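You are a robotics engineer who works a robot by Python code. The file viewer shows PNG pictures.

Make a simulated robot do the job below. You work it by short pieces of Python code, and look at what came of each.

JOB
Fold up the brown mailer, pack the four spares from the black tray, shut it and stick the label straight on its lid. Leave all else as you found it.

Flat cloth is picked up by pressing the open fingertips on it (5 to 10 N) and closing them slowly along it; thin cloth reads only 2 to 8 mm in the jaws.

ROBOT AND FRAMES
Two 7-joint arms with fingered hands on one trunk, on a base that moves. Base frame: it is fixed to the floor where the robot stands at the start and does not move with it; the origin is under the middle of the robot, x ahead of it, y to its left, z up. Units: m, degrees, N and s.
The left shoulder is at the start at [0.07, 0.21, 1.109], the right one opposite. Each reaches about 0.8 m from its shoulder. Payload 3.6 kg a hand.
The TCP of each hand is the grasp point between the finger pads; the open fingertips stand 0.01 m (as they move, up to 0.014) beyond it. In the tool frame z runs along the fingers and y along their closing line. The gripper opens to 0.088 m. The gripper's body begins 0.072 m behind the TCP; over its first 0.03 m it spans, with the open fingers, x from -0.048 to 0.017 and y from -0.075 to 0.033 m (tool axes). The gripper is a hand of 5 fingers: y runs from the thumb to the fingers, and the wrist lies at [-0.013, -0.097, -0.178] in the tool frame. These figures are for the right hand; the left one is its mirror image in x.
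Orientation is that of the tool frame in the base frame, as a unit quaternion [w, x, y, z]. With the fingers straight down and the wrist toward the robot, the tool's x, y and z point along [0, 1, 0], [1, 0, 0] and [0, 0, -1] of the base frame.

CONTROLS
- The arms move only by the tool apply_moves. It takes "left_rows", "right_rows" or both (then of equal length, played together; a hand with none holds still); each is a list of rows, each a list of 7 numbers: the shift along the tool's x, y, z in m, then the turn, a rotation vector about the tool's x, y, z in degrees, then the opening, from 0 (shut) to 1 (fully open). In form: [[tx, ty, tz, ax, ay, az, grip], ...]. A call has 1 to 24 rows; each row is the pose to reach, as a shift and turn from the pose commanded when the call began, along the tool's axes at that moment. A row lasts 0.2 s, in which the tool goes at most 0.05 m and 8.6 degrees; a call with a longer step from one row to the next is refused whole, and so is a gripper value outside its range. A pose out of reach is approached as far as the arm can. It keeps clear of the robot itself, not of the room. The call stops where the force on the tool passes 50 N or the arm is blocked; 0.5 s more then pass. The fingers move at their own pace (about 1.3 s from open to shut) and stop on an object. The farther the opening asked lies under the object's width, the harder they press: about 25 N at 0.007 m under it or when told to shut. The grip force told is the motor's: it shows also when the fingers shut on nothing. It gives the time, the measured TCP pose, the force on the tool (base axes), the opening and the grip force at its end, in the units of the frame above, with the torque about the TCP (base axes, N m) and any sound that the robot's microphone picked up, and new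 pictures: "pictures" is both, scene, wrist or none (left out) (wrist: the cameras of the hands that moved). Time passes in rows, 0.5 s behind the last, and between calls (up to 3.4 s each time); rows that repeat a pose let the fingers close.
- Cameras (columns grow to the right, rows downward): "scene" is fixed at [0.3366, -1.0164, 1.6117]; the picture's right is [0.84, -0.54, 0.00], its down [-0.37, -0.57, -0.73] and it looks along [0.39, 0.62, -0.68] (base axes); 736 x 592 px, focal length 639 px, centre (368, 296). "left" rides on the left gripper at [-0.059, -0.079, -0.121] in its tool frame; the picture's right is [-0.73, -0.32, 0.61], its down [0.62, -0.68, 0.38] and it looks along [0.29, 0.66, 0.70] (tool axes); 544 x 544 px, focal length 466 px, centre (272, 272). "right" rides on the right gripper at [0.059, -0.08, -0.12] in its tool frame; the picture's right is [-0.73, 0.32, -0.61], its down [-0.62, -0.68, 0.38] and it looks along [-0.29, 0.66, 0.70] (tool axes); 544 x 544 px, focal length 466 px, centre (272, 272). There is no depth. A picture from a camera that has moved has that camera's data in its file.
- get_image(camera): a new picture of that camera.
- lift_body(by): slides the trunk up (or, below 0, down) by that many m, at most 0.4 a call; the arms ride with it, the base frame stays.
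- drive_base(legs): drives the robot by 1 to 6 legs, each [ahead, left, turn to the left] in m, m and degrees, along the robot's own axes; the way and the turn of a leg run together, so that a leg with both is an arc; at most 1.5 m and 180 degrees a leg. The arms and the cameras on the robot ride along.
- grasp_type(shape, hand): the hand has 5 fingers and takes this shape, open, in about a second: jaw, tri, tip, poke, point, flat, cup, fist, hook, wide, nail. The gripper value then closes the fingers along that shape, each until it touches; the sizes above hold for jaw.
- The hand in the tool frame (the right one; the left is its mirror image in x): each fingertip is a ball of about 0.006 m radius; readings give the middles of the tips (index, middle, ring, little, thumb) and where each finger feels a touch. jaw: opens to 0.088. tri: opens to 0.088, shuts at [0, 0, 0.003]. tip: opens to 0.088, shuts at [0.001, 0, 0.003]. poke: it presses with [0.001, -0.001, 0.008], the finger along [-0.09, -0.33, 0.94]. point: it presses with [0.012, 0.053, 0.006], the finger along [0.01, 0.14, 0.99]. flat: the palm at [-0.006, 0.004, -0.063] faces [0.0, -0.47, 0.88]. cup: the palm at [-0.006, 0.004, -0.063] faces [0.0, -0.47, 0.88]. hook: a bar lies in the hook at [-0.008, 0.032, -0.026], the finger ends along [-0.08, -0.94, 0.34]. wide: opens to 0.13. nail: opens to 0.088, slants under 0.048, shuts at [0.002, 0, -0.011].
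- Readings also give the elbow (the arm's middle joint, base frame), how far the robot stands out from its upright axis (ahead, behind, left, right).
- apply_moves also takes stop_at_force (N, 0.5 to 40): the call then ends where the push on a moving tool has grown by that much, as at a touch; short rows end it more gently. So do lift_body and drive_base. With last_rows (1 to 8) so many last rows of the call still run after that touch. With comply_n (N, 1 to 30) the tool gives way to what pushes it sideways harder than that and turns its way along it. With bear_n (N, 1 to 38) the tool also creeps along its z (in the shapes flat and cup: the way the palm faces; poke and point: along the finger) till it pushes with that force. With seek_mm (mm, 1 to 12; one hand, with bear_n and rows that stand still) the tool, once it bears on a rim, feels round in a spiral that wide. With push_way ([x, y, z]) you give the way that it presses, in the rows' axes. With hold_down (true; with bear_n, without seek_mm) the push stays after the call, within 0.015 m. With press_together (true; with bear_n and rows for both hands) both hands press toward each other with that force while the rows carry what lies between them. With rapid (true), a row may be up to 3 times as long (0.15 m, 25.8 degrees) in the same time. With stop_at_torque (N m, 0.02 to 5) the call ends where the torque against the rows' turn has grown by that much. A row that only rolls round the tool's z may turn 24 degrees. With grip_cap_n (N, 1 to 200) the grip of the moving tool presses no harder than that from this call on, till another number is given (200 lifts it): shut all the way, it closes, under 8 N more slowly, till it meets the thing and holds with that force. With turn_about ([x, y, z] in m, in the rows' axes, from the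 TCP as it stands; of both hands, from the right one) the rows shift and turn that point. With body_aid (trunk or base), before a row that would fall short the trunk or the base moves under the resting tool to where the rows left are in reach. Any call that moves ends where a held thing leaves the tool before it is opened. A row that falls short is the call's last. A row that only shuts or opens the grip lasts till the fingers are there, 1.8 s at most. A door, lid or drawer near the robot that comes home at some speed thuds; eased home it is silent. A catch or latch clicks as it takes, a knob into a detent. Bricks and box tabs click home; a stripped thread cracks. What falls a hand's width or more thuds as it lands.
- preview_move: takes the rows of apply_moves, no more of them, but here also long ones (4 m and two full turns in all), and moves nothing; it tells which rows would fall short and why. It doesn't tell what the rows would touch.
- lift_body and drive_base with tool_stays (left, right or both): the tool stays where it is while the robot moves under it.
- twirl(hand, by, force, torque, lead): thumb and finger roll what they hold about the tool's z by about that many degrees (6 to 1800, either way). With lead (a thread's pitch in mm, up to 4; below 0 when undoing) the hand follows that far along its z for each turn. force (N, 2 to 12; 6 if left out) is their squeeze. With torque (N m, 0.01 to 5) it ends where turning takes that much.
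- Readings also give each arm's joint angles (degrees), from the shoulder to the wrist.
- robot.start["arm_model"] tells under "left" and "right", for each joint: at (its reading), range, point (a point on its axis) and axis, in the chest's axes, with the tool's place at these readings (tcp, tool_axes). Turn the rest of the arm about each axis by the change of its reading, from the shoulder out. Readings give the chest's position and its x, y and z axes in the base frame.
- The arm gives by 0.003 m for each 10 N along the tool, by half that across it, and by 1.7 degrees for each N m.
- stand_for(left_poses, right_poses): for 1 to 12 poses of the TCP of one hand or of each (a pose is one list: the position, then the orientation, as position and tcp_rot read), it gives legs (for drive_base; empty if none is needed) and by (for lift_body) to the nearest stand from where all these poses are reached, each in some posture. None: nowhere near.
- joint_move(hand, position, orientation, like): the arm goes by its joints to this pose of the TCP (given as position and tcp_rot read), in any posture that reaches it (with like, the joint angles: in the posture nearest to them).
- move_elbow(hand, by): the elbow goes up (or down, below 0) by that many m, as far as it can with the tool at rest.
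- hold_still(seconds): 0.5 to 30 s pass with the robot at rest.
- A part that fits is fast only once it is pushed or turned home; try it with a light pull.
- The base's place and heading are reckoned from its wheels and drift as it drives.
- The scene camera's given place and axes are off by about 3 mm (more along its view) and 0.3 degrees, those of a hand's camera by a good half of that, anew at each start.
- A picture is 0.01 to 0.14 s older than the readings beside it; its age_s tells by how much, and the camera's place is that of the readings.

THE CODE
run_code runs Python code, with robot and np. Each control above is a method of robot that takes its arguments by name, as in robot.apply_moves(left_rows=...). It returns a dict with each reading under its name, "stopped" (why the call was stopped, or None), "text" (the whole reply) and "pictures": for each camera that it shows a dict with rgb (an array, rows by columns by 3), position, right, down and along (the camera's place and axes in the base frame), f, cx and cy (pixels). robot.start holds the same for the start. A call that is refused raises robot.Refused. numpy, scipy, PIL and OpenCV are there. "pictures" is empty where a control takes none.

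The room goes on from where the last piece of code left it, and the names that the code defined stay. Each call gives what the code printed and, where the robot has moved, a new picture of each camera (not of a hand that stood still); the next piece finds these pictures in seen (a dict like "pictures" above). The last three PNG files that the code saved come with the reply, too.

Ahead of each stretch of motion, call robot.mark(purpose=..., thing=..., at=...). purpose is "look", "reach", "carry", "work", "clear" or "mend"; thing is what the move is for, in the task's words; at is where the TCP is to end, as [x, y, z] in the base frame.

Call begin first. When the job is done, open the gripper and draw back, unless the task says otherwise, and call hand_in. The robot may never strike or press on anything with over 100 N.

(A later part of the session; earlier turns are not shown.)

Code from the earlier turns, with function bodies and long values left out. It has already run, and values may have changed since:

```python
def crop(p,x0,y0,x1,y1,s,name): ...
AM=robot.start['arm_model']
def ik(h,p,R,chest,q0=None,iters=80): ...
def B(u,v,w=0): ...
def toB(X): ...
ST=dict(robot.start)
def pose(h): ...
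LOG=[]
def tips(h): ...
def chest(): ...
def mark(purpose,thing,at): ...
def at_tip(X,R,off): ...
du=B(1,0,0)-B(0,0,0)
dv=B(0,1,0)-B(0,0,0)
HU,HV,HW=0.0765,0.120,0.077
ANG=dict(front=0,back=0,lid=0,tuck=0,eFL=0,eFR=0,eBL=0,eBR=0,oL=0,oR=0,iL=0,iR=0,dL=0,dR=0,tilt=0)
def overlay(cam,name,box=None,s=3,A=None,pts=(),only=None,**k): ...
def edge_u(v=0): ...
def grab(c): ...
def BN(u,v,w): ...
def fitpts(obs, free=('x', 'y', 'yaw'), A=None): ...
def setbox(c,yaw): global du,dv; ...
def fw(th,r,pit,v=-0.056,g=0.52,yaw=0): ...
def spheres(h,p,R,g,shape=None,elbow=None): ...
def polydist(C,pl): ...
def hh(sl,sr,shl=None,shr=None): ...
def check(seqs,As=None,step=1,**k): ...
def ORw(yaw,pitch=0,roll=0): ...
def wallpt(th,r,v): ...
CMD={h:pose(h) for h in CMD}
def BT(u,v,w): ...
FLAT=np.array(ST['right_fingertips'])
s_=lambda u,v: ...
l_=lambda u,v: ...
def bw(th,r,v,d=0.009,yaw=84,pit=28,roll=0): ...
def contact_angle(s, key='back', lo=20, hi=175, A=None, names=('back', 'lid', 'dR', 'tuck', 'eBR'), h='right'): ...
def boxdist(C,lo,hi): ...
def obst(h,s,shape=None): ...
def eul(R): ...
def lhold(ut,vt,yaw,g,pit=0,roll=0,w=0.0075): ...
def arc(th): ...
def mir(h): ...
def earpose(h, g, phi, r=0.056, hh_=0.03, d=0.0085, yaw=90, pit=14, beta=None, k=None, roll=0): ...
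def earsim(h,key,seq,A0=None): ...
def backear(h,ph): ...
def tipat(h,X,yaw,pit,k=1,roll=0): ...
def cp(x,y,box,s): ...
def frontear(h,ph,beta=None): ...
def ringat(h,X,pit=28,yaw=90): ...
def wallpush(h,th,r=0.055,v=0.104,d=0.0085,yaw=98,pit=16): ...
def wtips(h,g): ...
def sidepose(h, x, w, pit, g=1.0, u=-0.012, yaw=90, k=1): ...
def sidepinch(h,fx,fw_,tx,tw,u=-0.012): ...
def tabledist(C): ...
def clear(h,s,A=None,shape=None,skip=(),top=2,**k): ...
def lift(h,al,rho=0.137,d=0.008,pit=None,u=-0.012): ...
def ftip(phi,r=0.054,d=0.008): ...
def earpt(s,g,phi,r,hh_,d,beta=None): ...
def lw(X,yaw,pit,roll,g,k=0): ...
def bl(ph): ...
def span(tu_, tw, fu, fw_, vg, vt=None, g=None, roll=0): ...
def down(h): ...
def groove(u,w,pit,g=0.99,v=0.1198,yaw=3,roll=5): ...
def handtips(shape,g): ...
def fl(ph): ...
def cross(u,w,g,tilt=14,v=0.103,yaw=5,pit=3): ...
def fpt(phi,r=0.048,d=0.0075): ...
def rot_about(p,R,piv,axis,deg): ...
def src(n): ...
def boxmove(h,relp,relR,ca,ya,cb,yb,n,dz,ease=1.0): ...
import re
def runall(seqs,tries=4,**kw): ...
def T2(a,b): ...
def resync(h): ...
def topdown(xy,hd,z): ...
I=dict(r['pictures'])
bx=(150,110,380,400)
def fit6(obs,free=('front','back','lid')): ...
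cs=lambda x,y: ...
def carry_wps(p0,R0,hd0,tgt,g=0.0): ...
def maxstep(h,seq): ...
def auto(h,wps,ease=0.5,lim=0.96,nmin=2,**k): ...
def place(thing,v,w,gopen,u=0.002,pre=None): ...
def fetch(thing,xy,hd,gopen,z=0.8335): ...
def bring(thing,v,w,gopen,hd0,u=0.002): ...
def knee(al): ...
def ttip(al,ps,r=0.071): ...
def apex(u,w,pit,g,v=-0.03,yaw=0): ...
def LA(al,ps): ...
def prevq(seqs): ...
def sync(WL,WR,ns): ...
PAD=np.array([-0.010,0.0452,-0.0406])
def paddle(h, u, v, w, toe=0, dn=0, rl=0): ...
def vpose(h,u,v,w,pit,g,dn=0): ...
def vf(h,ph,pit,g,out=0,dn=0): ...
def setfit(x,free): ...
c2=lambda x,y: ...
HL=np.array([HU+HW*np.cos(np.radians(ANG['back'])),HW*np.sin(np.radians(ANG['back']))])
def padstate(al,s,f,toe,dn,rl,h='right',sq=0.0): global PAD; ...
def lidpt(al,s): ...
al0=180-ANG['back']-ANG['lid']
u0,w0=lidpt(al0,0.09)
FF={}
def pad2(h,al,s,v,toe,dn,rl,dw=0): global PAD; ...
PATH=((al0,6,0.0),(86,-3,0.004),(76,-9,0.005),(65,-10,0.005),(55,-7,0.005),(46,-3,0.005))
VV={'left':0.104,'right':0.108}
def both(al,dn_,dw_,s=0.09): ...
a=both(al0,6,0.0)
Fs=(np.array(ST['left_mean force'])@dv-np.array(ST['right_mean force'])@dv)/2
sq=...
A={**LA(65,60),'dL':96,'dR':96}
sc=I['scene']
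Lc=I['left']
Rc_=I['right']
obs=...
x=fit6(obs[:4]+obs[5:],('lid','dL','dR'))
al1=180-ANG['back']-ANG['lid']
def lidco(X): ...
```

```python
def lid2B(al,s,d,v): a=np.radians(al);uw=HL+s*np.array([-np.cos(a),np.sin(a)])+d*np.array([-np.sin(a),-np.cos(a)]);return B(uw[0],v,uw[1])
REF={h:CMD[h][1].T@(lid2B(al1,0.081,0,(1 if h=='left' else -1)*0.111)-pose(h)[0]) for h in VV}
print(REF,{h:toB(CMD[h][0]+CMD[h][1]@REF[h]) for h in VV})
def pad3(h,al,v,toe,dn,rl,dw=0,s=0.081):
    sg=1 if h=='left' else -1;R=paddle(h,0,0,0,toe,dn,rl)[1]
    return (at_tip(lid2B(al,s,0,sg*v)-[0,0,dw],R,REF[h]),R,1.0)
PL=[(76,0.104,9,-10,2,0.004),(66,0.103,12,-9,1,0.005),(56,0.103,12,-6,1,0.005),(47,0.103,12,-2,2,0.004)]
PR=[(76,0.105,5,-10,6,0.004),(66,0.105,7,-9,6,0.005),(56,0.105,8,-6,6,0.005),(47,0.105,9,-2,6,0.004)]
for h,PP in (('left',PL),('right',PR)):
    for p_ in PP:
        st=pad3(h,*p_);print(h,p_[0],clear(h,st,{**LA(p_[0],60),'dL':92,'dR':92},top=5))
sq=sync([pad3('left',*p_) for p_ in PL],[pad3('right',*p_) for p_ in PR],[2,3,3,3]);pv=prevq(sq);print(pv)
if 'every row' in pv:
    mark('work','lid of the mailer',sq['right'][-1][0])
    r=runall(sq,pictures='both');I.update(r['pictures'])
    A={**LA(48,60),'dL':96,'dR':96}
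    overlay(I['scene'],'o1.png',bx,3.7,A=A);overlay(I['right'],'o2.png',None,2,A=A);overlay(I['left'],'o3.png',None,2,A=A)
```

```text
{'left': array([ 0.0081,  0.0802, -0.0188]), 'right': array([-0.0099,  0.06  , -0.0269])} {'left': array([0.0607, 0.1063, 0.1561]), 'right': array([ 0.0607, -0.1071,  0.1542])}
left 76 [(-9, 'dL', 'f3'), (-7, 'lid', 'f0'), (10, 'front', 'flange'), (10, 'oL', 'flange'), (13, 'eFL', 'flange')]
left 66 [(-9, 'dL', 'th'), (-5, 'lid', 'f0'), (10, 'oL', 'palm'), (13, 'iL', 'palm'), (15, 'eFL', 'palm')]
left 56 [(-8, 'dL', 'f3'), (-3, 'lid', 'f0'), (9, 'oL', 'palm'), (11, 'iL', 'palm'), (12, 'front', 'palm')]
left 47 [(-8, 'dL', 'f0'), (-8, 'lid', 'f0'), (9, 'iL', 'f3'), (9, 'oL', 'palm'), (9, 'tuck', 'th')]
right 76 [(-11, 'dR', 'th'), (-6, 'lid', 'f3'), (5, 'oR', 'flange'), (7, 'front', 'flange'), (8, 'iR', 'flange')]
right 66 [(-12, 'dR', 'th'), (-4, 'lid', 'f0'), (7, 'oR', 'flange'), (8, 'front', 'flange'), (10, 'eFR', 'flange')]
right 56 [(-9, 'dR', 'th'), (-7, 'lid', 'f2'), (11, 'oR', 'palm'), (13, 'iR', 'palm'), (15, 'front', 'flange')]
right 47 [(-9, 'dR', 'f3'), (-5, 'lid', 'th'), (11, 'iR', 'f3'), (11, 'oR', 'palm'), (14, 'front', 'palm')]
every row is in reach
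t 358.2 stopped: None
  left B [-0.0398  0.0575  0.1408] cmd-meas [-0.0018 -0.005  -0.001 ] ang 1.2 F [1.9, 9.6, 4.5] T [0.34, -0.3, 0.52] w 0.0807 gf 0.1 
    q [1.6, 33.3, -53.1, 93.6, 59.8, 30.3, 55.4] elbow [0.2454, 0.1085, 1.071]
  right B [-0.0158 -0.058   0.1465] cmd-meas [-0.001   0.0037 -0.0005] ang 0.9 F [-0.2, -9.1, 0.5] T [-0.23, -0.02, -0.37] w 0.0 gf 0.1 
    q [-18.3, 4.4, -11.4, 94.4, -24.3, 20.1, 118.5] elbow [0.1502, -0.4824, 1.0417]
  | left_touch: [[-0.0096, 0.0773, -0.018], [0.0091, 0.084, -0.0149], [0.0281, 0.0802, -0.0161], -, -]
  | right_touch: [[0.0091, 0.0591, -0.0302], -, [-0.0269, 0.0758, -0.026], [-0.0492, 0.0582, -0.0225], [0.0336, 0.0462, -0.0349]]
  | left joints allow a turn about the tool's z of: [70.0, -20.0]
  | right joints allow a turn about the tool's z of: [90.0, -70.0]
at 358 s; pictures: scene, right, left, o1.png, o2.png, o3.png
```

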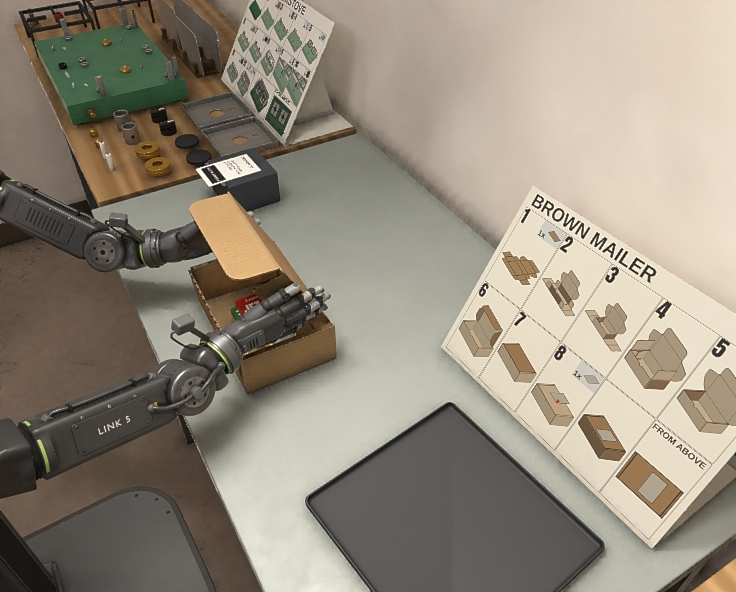

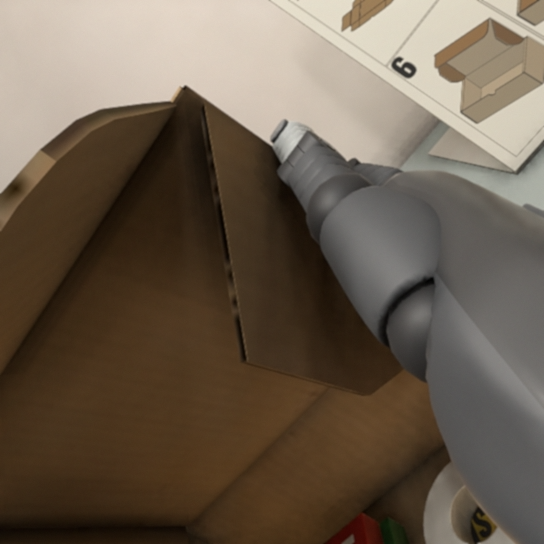

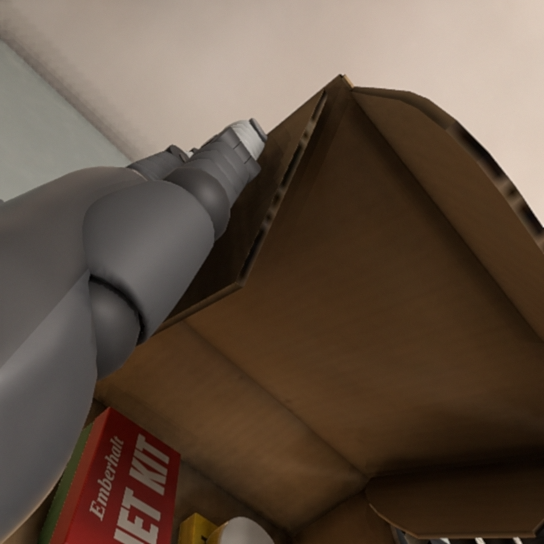

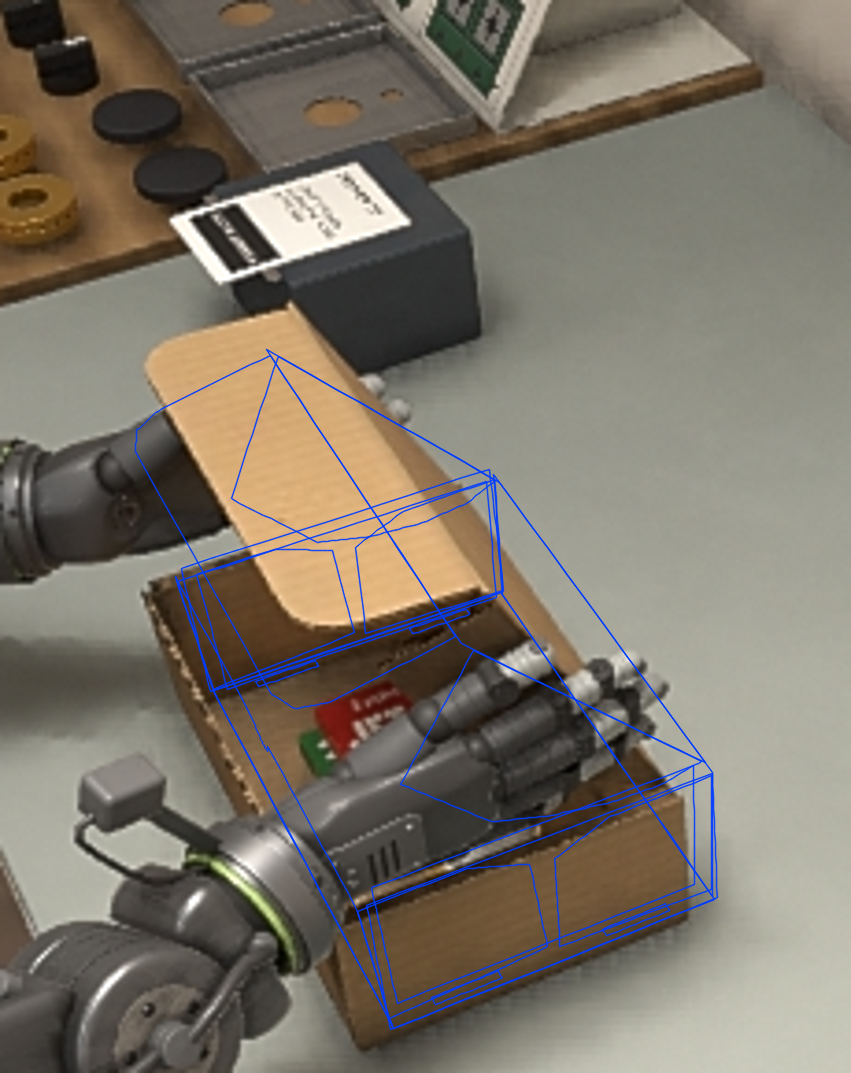

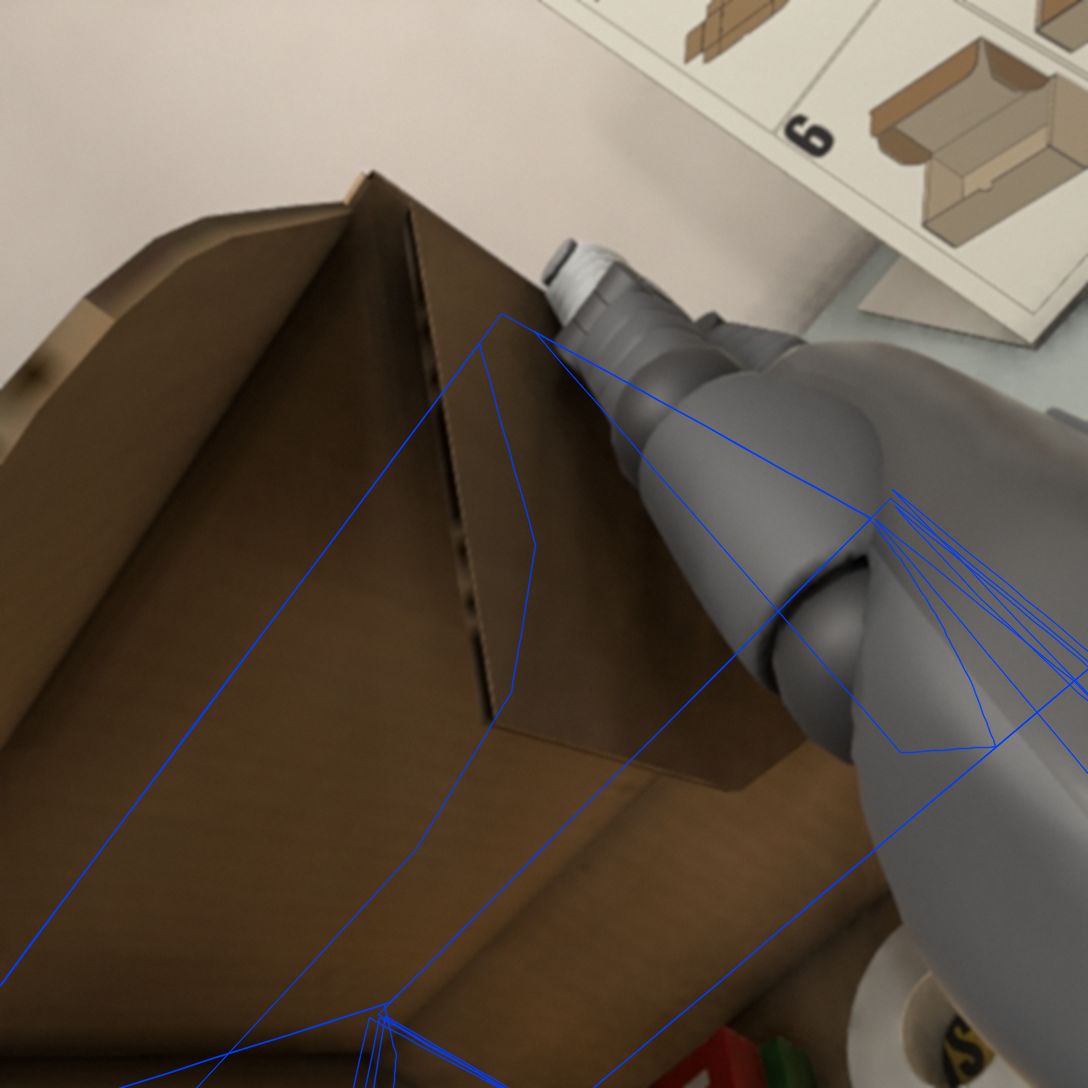

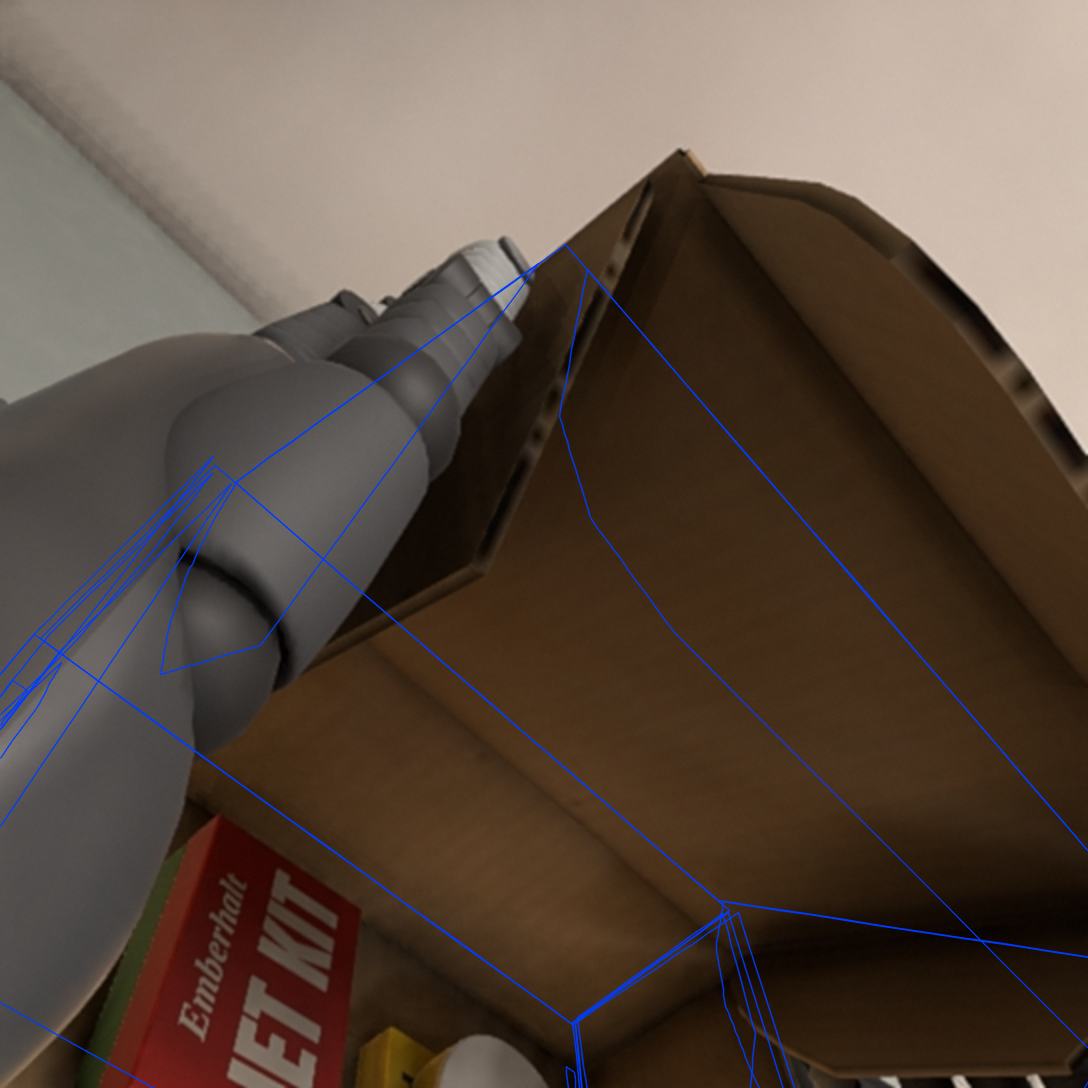

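```python
import inspect
for c in ('scene','left','right'): grab(c)
crop(I['scene'],150,110,380,400,3.7,'s.png')
from PIL import Image
Image.fromarray(I['left']['rgb']).resize((1088,1088),Image.BICUBIC).save('l.png')
Image.fromarray(I['right']['rgb']).resize((1088,1088),Image.BICUBIC).save('r.png')
for h in ('left','right'): print(h,[toB(x).round(3).tolist() for x in tips(h)],ST[h+'_ft_force'])
```

```text
left [[0.024, 0.111, 0.152], [0.035, 0.112, 0.135], [0.026, 0.11, 0.115], [0.006, 0.109, 0.096], [-0.016, 0.113, 0.175]] [1.9, 9.6, 4.5]
right [[0.045, -0.114, 0.153], [0.055, -0.114, 0.135], [0.047, -0.115, 0.117], [0.024, -0.102, 0.095], [0.006, -0.119, 0.176]] [-0.2, -9.1, 0.5]
at 358 s; pictures: s.png, l.png, r.png
```

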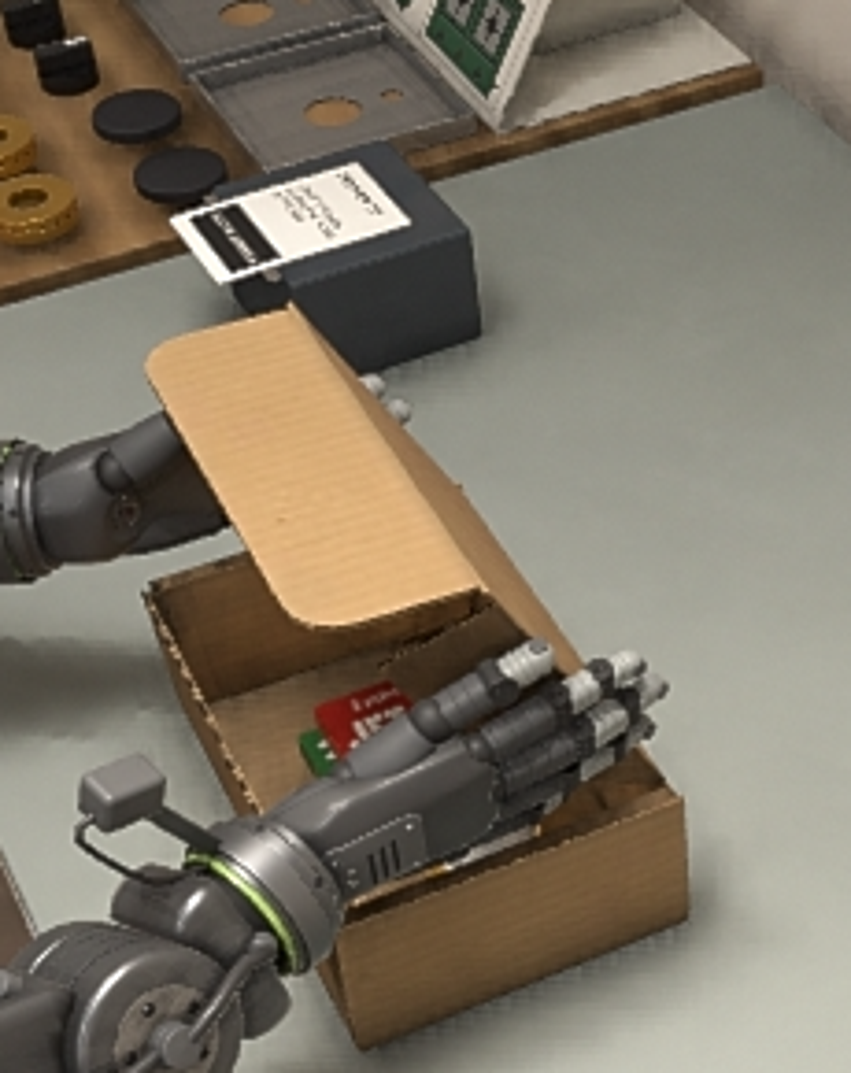

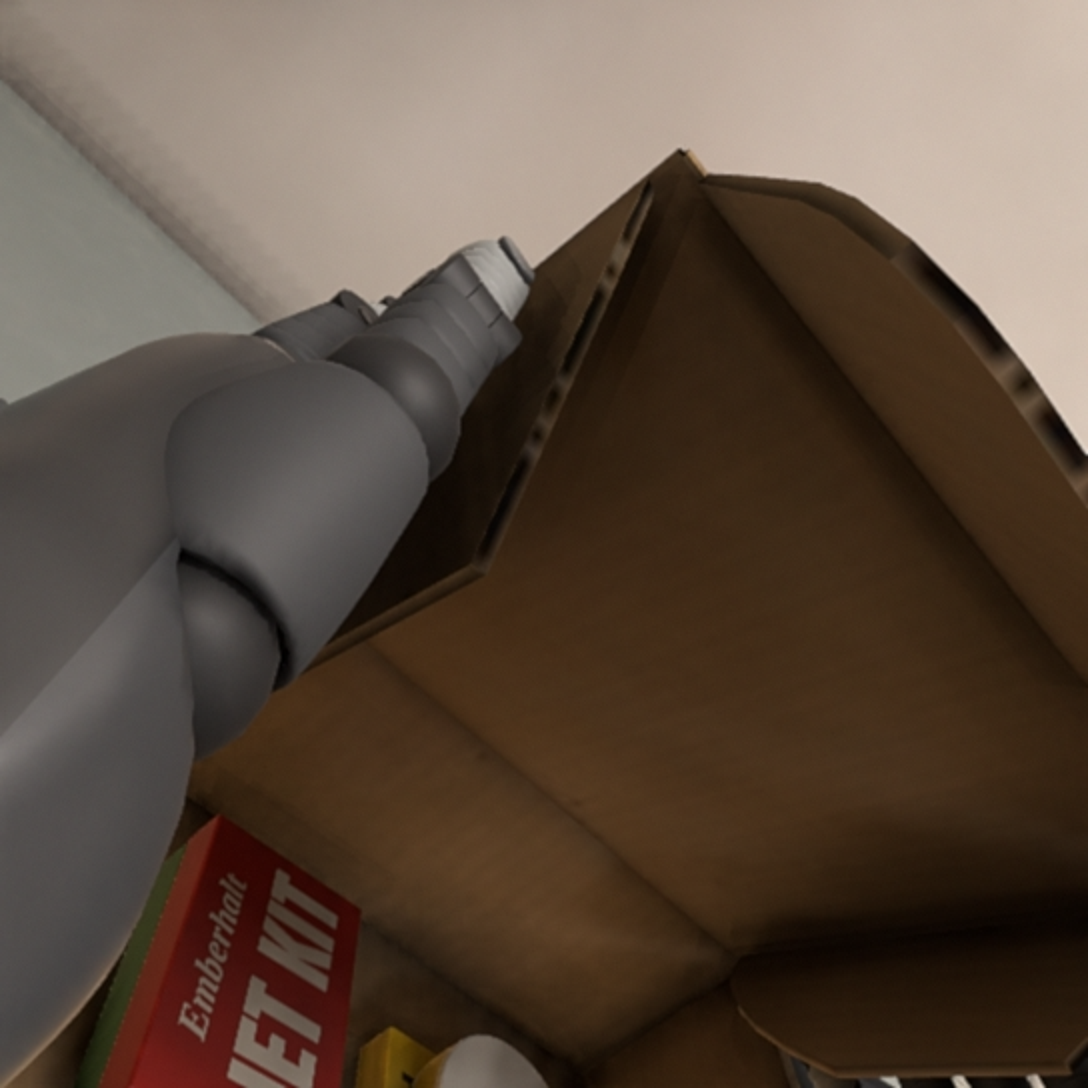

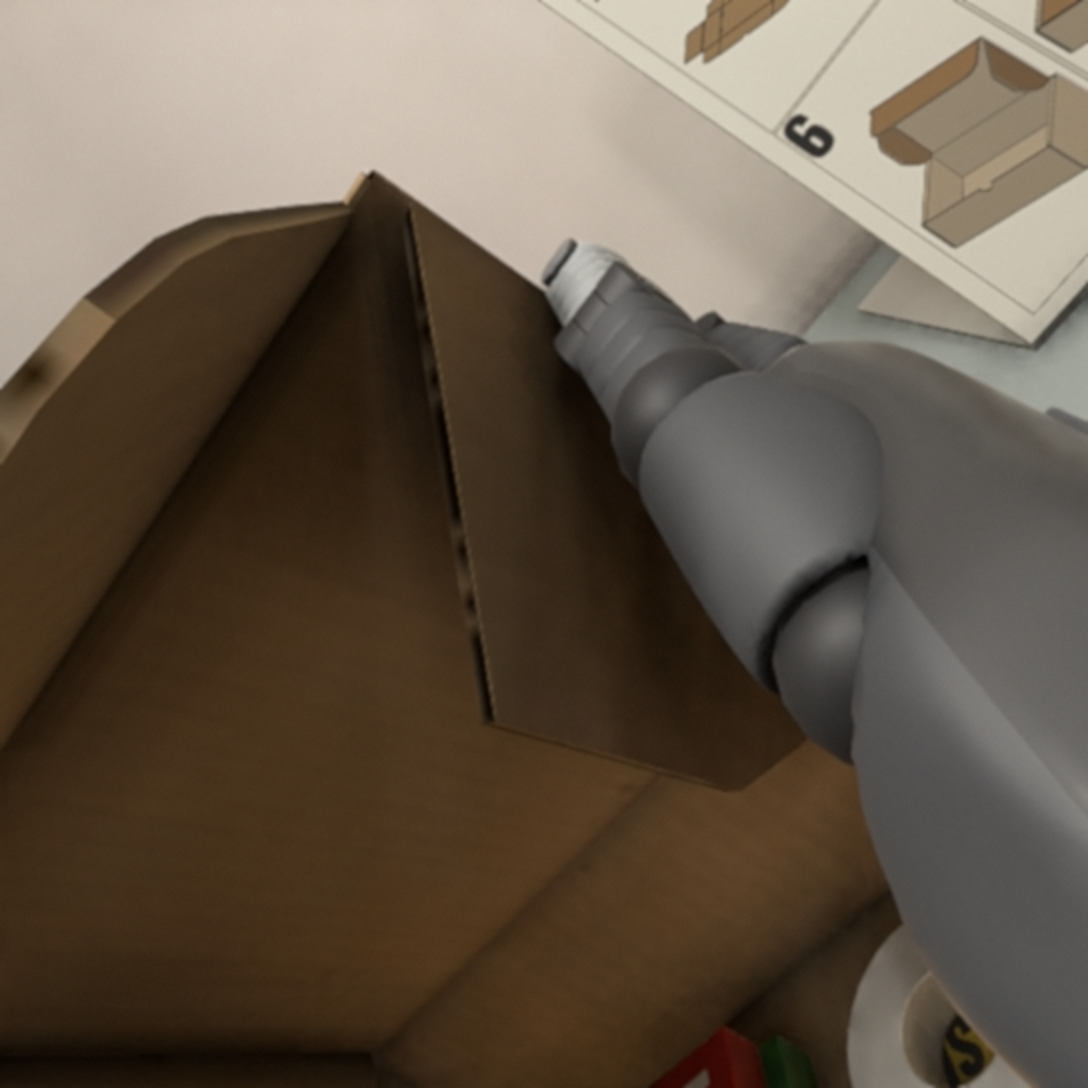

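```python
bx=(150,110,380,400)
S,L,Rr=I['scene'],I['left'],I['right']
obs=[(S,'oR',0,*cs(363,1047)),(S,'oR',3,*cs(687,918)),(S,'oR',2,*cs(683,795)),(S,'front',6,*cs(146,592)),(S,'lid',2,*cs(292,305)),(S,'lid',1,*cs(492,590)),
(Rr,'lid',1,186,87),(Rr,'dR',5,246,361),(Rr,'dR',4,366,395),(L,'lid',2,342,76),(L,'dL',5,242,286),(S,'tuck',0,*cs(480,587))]
a,c,yaw=fitpts(obs,('x','y','yaw','lid','dL','dR','back'))
x=fit6(obs,('back','lid','dL','dR'))
ANG.update(a);setbox(c,yaw);print('alpha',180-ANG['lid']-ANG['back'])
overlay(S,'s.png',bx,3.7);overlay(L,'l.png',None,2);overlay(Rr,'r.png',None,2)
for h in ('left','right'): print(h,[toB(x).round(3).tolist() for x in tips(h)],ST[h+'_ft_force'])
```

```text
{'x': np.float64(0.5996), 'y': np.float64(-0.2727), 'yaw': np.float64(-3.1599), 'lid': np.float64(22.8443), 'dL': np.float64(101.9587), 'dR': np.float64(127.3562), 'back': np.float64(93.5682)} res [-0.7  0.8  0.6 -1.2 -0.  -1.7 -1.6  0.5 -3.5 -0.3 -1.7  1.1  6.5  0.9 -1.  -0.1  1.   1.6  0.1 -1.8  1.3 -2.   0.1 -0.2]
[  0.6     -0.274    0.8217  -3.6514  -0.4062   0.0611  92.9363  24.2928 102.6058 127.0745] res [-1.1  0.4  0.8 -1.1  0.1 -1.9 -0.7  0.  -3.1 -0.1 -2.7  0.7  2.1 -1.1 -1.3  0.1  1.3 -1.  -1.9 -1.   0.3 -0.5 -0.9 -0.5]
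alpha 63.58756205861707
left [[0.042, 0.113, 0.152], [0.053, 0.115, 0.135], [0.044, 0.112, 0.115], [0.024, 0.112, 0.096], [0.002, 0.116, 0.175]] [1.9, 9.6, 4.5]
right [[0.06, -0.112, 0.153], [0.07, -0.111, 0.135], [0.062, -0.113, 0.117], [0.039, -0.099, 0.095], [0.022, -0.116, 0.176]] [-0.2, -9.1, 0.5]
at 358 s; pictures: s.png, l.png, r.png
```

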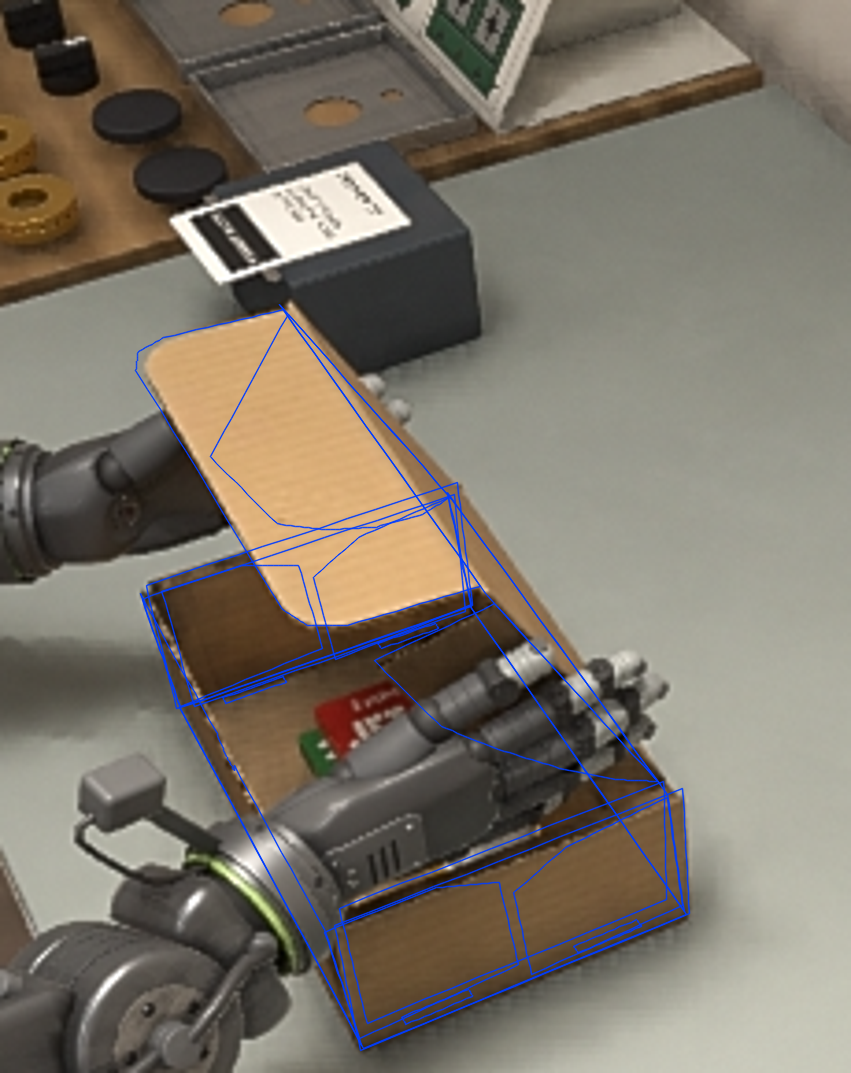

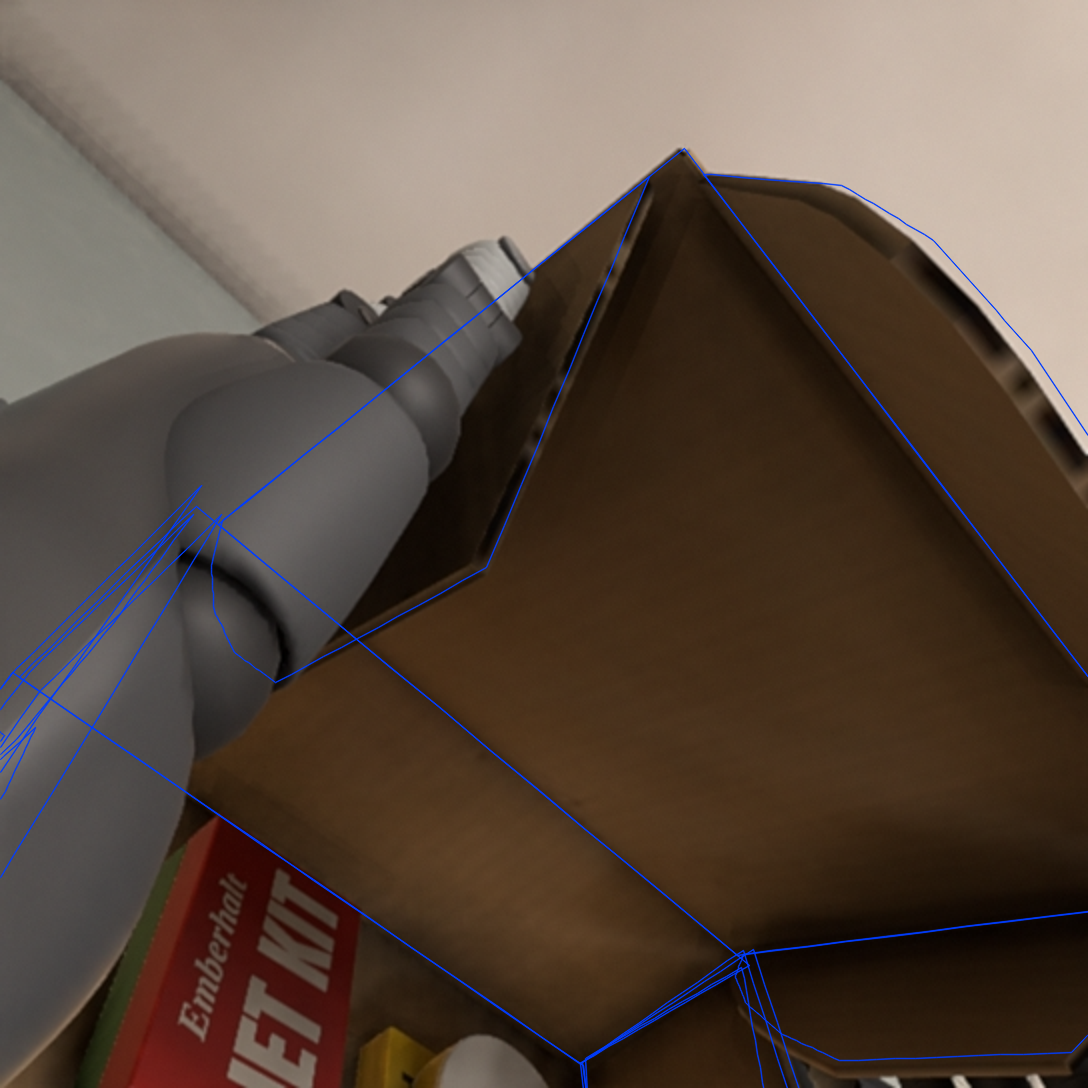

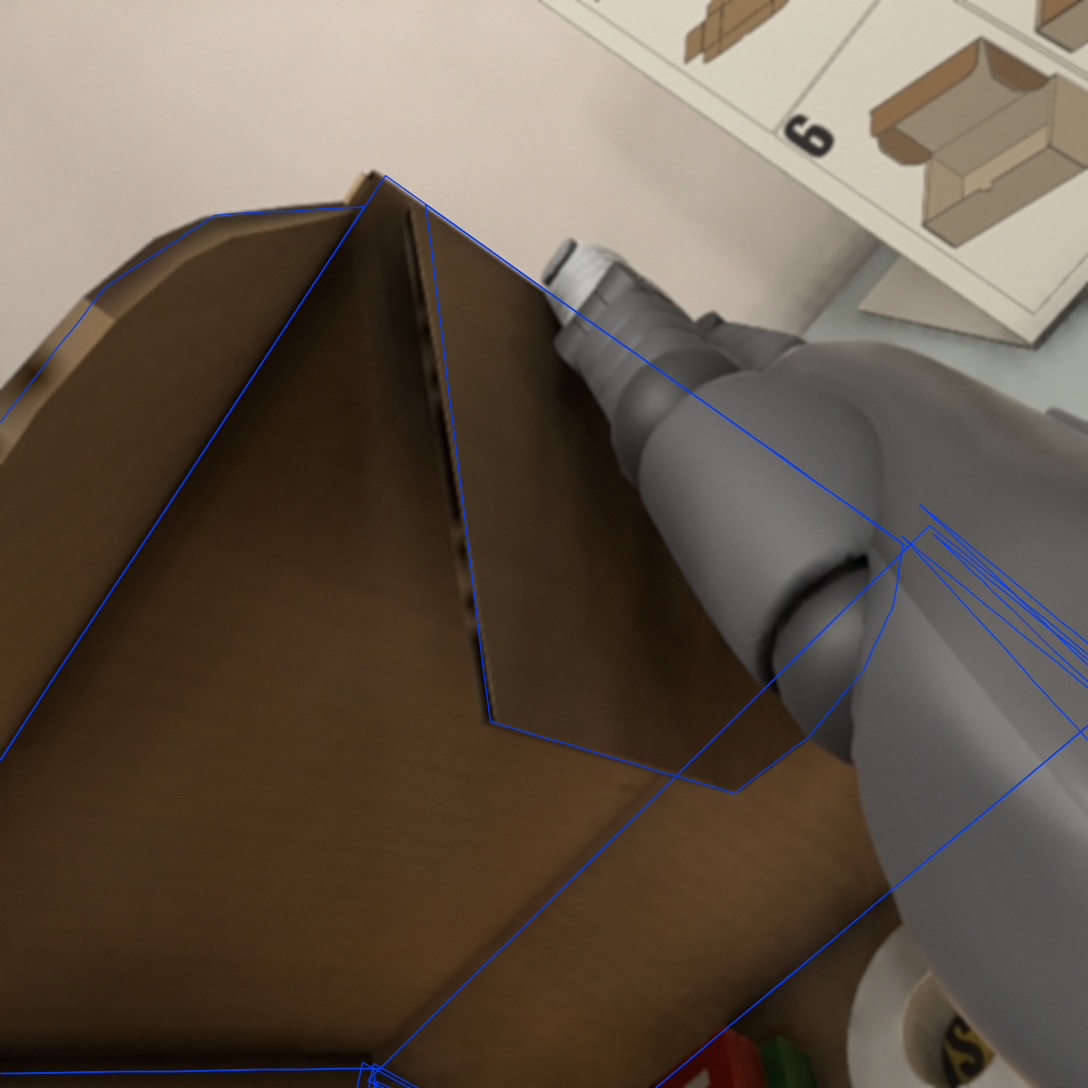

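```python
np.set_printoptions(precision=4,suppress=True,linewidth=170)
for h in ('left','right'):
    print(h,np.array(ST[h+'_fingertips'])*mir(h)-FLAT)
    print(AM[h]['range'])
    print('cmd-meas',toB(CMD[h][0])-toB(pose(h)[0]), ST[h+'_torque'],ST[h+'_elbow'])
print(LOG[-1]['text'])
print(REF,FF)
for r in LOG[-8:]:
    print(r['t'],r['left_ft_force'],r['right_ft_force'],r['left_torque'],r['right_torque'],r['stopped'])
```

```text
left [[-0.0005 -0.0004  0.0007]
 [ 0.0002  0.001   0.0001]
 [-0.0005 -0.0012  0.0006]
 [-0.0005 -0.0007  0.0008]
 [ 0.0003 -0.0002  0.0013]]
[[-66.0, 170.0], [-23.0, 147.0], [-147.0, 147.0], [2.0, 144.0], [-164.0, 164.0], [-81.0, 81.0], [-172.0, 172.0]]
cmd-meas [-0.0015 -0.0051 -0.001 ] [0.34, -0.3, 0.52] [0.2454, 0.1085, 1.071]
right [[ 0.0001 -0.001   0.0012]
 [ 0.0001 -0.0003  0.0015]
 [ 0.0008  0.0007 -0.0031]
 [-0.0032 -0.0063  0.0046]
 [ 0.      0.0012  0.    ]]
[[-66.0, 170.0], [-23.0, 147.0], [-147.0, 147.0], [2.0, 144.0], [-164.0, 164.0], [-81.0, 81.0], [-172.0, 172.0]]
cmd-meas [-0.0012  0.0037 -0.0005] [-0.23, -0.02, -0.37] [0.1502, -0.4824, 1.0417]
t: 358.2
left_position: [0.5805, -0.2106, 0.9613]
left_tcp_rot: [0.605, 0.397, 0.566, -0.395]
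left_ft_force: [1.9, 9.6, 4.5]
left_torque: [0.34, -0.3, 0.52]
left_grip_width: 0.0807
left_finger_force: 0.1
left_shape: flat
left_fingertips: [[-0.0093, 0.0806, -0.0197], [0.0085, 0.0905, -0.0173], [0.0274, 0.0812, -0.0194], [0.0458, 0.0626, -0.0284], [-0.0345, 0.0467, -0.0384]]
left_touch: [[-0.0096, 0.0773, -0.018], [0.0091, 0.084, -0.0149], [0.0281, 0.0802, -0.0161], -, -]
left_joint angles: [1.6, 33.3, -53.1, 93.6, 59.8, 30.3, 55.4]
left_elbow: [0.2454, 0.1085, 1.071]
right_position: [0.5967, -0.3275, 0.967]
right_tcp_rot: [-0.363, 0.591, 0.316, 0.647]
right_ft_force: [-0.2, -9.1, 0.5]
right_torque: [-0.23, -0.02, -0.37]
right_grip_width: 0.0
right_finger_force: 0.1
right_shape: flat
right_fingertips: [[0.0099, 0.08, -0.0192], [-0.0086, 0.0892, -0.0159], [-0.0261, 0.0831, -0.0231], [-0.0485, 0.057, -0.0246], [0.0342, 0.0481, -0.0397]]
right_touch: [[0.0091, 0.0591, -0.0302], -, [-0.0269, 0.0758, -0.026], [-0.0492, 0.0582, -0.0225], [0.0336, 0.0462, -0.0349]]
right_joint angles: [-18.3, 4.4, -11.4, 94.4, -24.3, 20.1, 118.5]
right_elbow: [0.1502, -0.4824, 1.0417]
left joints allow a turn about the tool's z of: [70.0, -20.0]
right joints allow a turn about the tool's z of: [90.0, -70.0]
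trunk travel left (down, up): [-0.876, 0.064]
robot x, y, heading: [0.1495, -0.2546, 0.3]
stands out: [0.522, 0.267, 0.438, 0.283]
chest position: [0.1498, -0.251, 1.3405]
chest axes: [[1.0, -0.0007, -0.0008], [0.0007, 1.0, -0.0004], [0.0008, 0.0004, 1.0]]
{'left': array([ 0.0081,  0.0802, -0.0188]), 'right': array([-0.0099,  0.06  , -0.0269])} {'left': np.float64(0.06556761457327497), 'right': np.float64(0.04793257446737558)}
337.1 [-0.3, 0.6, 0.2] [0.1, -0.9, -0.3] [0.01, 0.0, -0.01] [-0.02, 0.02, 0.0] None
340.8 [0.7, 3.2, 0.1] [0.0, -1.8, -0.5] [0.1, -0.03, -0.17] [-0.09, 0.0, 0.06] None
343.4 [0.1, 1.6, 1.2] [-0.1, -2.1, 1.0] [0.12, 0.0, -0.01] [0.01, -0.05, 0.05] None
345.8 [0.6, 0.8, -0.8] [0.4, -0.4, 1.1] [0.0, 0.02, 0.02] [0.01, -0.01, 0.0] None
351.0 [-1.1, 1.6, -0.5] [-0.3, -1.8, -0.5] [0.02, 0.02, -0.03] [-0.05, -0.03, 0.0] None
352.8 [0.7, 5.7, -1.5] [-0.9, -5.5, 0.5] [0.2, 0.01, 0.19] [-0.2, -0.03, -0.09] None
355.3 [0.9, 7.5, 2.9] [1.1, -8.5, 4.0] [0.33, -0.12, 0.34] [-0.54, -0.24, -0.16] None
358.2 [1.9, 9.6, 4.5] [-0.2, -9.1, 0.5] [0.34, -0.3, 0.52] [-0.23, -0.02, -0.37] None
at 358 s; pictures: none, as the robot has not moved
```

```python
def touches(h):
    p,R=pose(h);out=[]
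    ln=[l for l in LOG[-1]['text'].split('\n') if l.startswith(h+'_touch')]
    if not ln: return out
    for m in re.finditer(r'\[([-\d.]+), ([-\d.]+), ([-\d.]+)\]',ln[0]): out.append(p+R@np.array([float(x) for x in m.groups()]))
    return out
def hingeuw(): b=np.radians(ANG['back']);return np.array([HU+HW*np.cos(b),HW*np.sin(b)])
HL=hingeuw();al1=180-ANG['lid']-ANG['back'];print(HL,al1)
for h in ('left','right'):
    print(h,'touch s,d,v',[lidco(x) for x in touches(h)]);print('   tips',[lidco(x) for x in tips(h)])
    p,R=pose(h);print('   wrist',toB(p+R@(np.array([-0.013,-0.097,-0.178])*mir(h))))
def lidaxes(al): a=np.radians(al);Z=np.array([0,0,1.]);return -np.cos(a)*du+np.sin(a)*Z,np.sin(a)*du+np.cos(a)*Z
C0={h:(CMD[h][0].copy(),CMD[h][1].copy()) for h in ('left','right')}
def wrap(h,al,th,ds=0,dvv=0,dnn=0,pro=0,spiv=0.085):
    sg=1 if h=='left' else -1;e,n=lidaxes(al1);p,R=C0[h];piv=lid2B(al1,spiv,0,sg*0.1055)
    p,R=rot_about(p,R,piv,n,sg*pro)
    p,R=rot_about(p,R,piv,e,-sg*th);p=p+ds*e-sg*dvv*dv+dnn*n
    p,R=rot_about(p,R,B(HL[0],0,HL[1]),dv,al-al1);return p,R,1.0
for h in ('left','right'):
    q=ST[h+'_joint angles']
    for al,th in ((63.6,0),(57,12),(50,25),(46,40),(46,60)):
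        s=wrap(h,al,th);q,e,m=ik(h,s[0],s[1],chest(),q)
        print(h,al,th,np.round(q),'e%.3f m%.0f'%(e,m),'tips',toB(s[0]+s[1]@(FLAT[1]*mir(h))),toB(s[0]+s[1]@(FLAT[3]*mir(h))),'wrist',toB(s[0]+s[1]@(np.array([-0.013,-0.097,-0.178])*mir(h))),clear(h,s,A={**LA(al,62),'dL':92,'dR':92},top=4),obst(h,s))
```

```text
[0.0717 0.0769] 63.58756205861707
left touch s,d,v [[0.082, -0.005, 0.11], [0.062, -0.004, 0.11], [0.046, 0.007, 0.109]]
   tips [[0.081, -0.007, 0.113], [0.06, -0.009, 0.115], [0.047, 0.008, 0.112], [0.038, 0.034, 0.112], [0.119, 0.019, 0.116]]
   wrist [-0.1848  0.1808  0.1167]
right touch s,d,v [[0.082, -0.002, -0.111], [0.042, -0.002, -0.112], [0.029, 0.019, -0.098], [0.11, 0.0, -0.111]]
   tips [[0.073, -0.023, -0.112], [0.052, -0.024, -0.111], [0.04, -0.009, -0.113], [0.03, 0.021, -0.099], [0.111, 0.001, -0.116]]
   wrist [-0.171  -0.1604  0.1175]
left 63.6 0 [ -0.  31. -50.  93.  54.  27.  60.] e0.000 m51 tips [0.0508 0.1082 0.1318] [0.0233 0.1069 0.0943] wrist [-0.1849  0.1776  0.117 ] [(-8, 'dL', 'f0'), (-3, 'lid', 'f0'), (8, 'iL', 'f3'), (9, 'oL', 'palm')] (222, 'disp', 'f1')
left 57 12 [  8.  37. -59.  86.  38.  35.  75.] e0.000 m46 tips [0.0449 0.107  0.1293] [0.0225 0.1142 0.0892] wrist [-0.1714  0.2201  0.0979] [(-7, 'dL', 'f0'), (-4, 'lid', 'f0'), (2, 'oL', 'f3'), (3, 'iL', 'f3')] (189, 'label', 'wrist')
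left 50 25 [ 14.  40. -65.  79.  21.  41.  85.] e0.000 m40 tips [0.0389 0.1055 0.1257] [0.0236 0.1218 0.0849] wrist [-0.1486  0.2605  0.0878] [(-7, 'dL', 'f2'), (-5, 'lid', 'f0'), (-1, 'oL', 'f3'), (4, 'iL', 'f3')] (149, 'label', 'wrist')
left 46 40 [ 22.  43. -71.  76.   7.  43.  93.] e0.000 m38 tips [0.0354 0.1039 0.1232] [0.0269 0.1295 0.0852] wrist [-0.116   0.297   0.1041] [(-6, 'dL', 'f2'), (-6, 'lid', 'f0'), (4, 'oL', 'f3'), (11, 'iL', 'f3')] (107, 'label', 'wrist')
left 46 60 [ 38.  48. -82.  77. -11.  44. 109.] e0.000 m37 tips [0.0348 0.1019 0.1225] [0.034 0.137 0.092] wrist [-0.0639  0.3252  0.1545] [(-5, 'dL', 'f0'), (-5, 'lid', 'f0'), (14, 'oL', 'f3'), (21, 'iL', 'f3')] (73, 'label', 'wrist')
right 63.6 0 [ -7.  27. -39.  93.  55.  29.  59.] e0.000 m50 tips [ 0.0696 -0.1082  0.1339] [ 0.0422 -0.1022  0.0967] wrist [-0.1706 -0.1588  0.1156] [(-12, 'dR', 'th'), (-7, 'lid', 'f1'), (11, 'iR', 'palm'), (11, 'oR', 'palm')] (430, 'disp', 'f3')
right 57 12 [  1.  36. -51.  87.  44.  37.  70.] e0.000 m44 tips [ 0.0631 -0.1033  0.1333] [ 0.0399 -0.1059  0.093 ] wrist [-0.1605 -0.1992  0.0959] [(-8, 'dR', 'f2'), (-7, 'lid', 'f1'), (3, 'oR', 'f3'), (5, 'iR', 'f3')] (431, 'disp', 'f2')
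right 50 25 [  7.  40. -57.  81.  29.  43.  79.] e0.000 m38 tips [ 0.0554 -0.0981  0.1311] [ 0.0386 -0.1099  0.0894] wrist [-0.1414 -0.2383  0.084 ] [(-7, 'dR', 'f3'), (-7, 'lid', 'f2'), (0, 'oR', 'f3'), (2, 'iR', 'f3')] (428, 'disp', 'f1')
right 46 40 [ 15.  45. -64.  78.  17.  43.  87.] e0.000 m38 tips [ 0.0497 -0.0925  0.1279] [ 0.039  -0.1143  0.0882] wrist [-0.1127 -0.2748  0.0968] [(-7, 'lid', 'f2'), (-5, 'dR', 'th'), (1, 'oR', 'f3'), (2, 'iR', 'f3')] (422, 'disp', 'f1')
right 46 60 [ 30.  51. -76.  80.  -0.  41. 102.] e0.000 m40 tips [ 0.0457 -0.0866  0.124 ] [ 0.0419 -0.1191  0.091 ] wrist [-0.0659 -0.3052  0.142 ] [(-8, 'lid', 'f2'), (-5, 'dR', 'f2'), (4, 'oR', 'f3'), (6, 'iR', 'f3')] (416, 'disp', 'f1')
at 358 s; pictures: none, as the robot has not moved
```

```python
N=8;seq={}
for h in ('left','right'):
    seq[h]=[]
    for i in range(1,N+1):
        t=i/N;t1=t**0.8
        seq[h].append(wrap(h,al1+(48-al1)*t,28*t1,ds=-0.001*t,pro=9*t1,spiv=0.083 if h=='left' else 0.104))
    print(h,maxstep(h,seq[h]))
    for i in (3,7):
        s=seq[h][i];al=al1+(48-al1)*(i+1)/N
        print(' ',clear(h,s,A={**LA(al,62),'dL':92,'dR':92},top=5),toB(s[0]+s[1]@(FLAT[3]*mir(h))))
print(prevq(seq))
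```

```text
left (np.float64(0.19891517924766472), np.float64(0.6893863027029283))
  [(-7, 'dL', 'f0'), (-4, 'lid', 'f0'), (3, 'oL', 'f3'), (6, 'iL', 'f3'), (13, 'eBL', 'f3')] [0.0239 0.1207 0.089 ]
  [(-6, 'dL', 'f0'), (-5, 'lid', 'f0'), (4, 'oL', 'f3'), (12, 'iL', 'f3'), (14, 'eBL', 'f3')] [0.0266 0.1298 0.0859]
right (np.float64(0.186749539211127), np.float64(0.689386302702927))
  [(-7, 'dR', 'th'), (-7, 'lid', 'f2'), (5, 'oR', 'f3'), (7, 'iR', 'f3'), (15, 'eBR', 'f3')] [ 0.0414 -0.1135  0.093 ]
  [(-7, 'dR', 'th'), (-7, 'lid', 'th'), (5, 'oR', 'f3'), (8, 'iR', 'f3'), (14, 'eBR', 'f3')] [ 0.0428 -0.121   0.0915]
every row is in reach
at 358 s; pictures: scene
```

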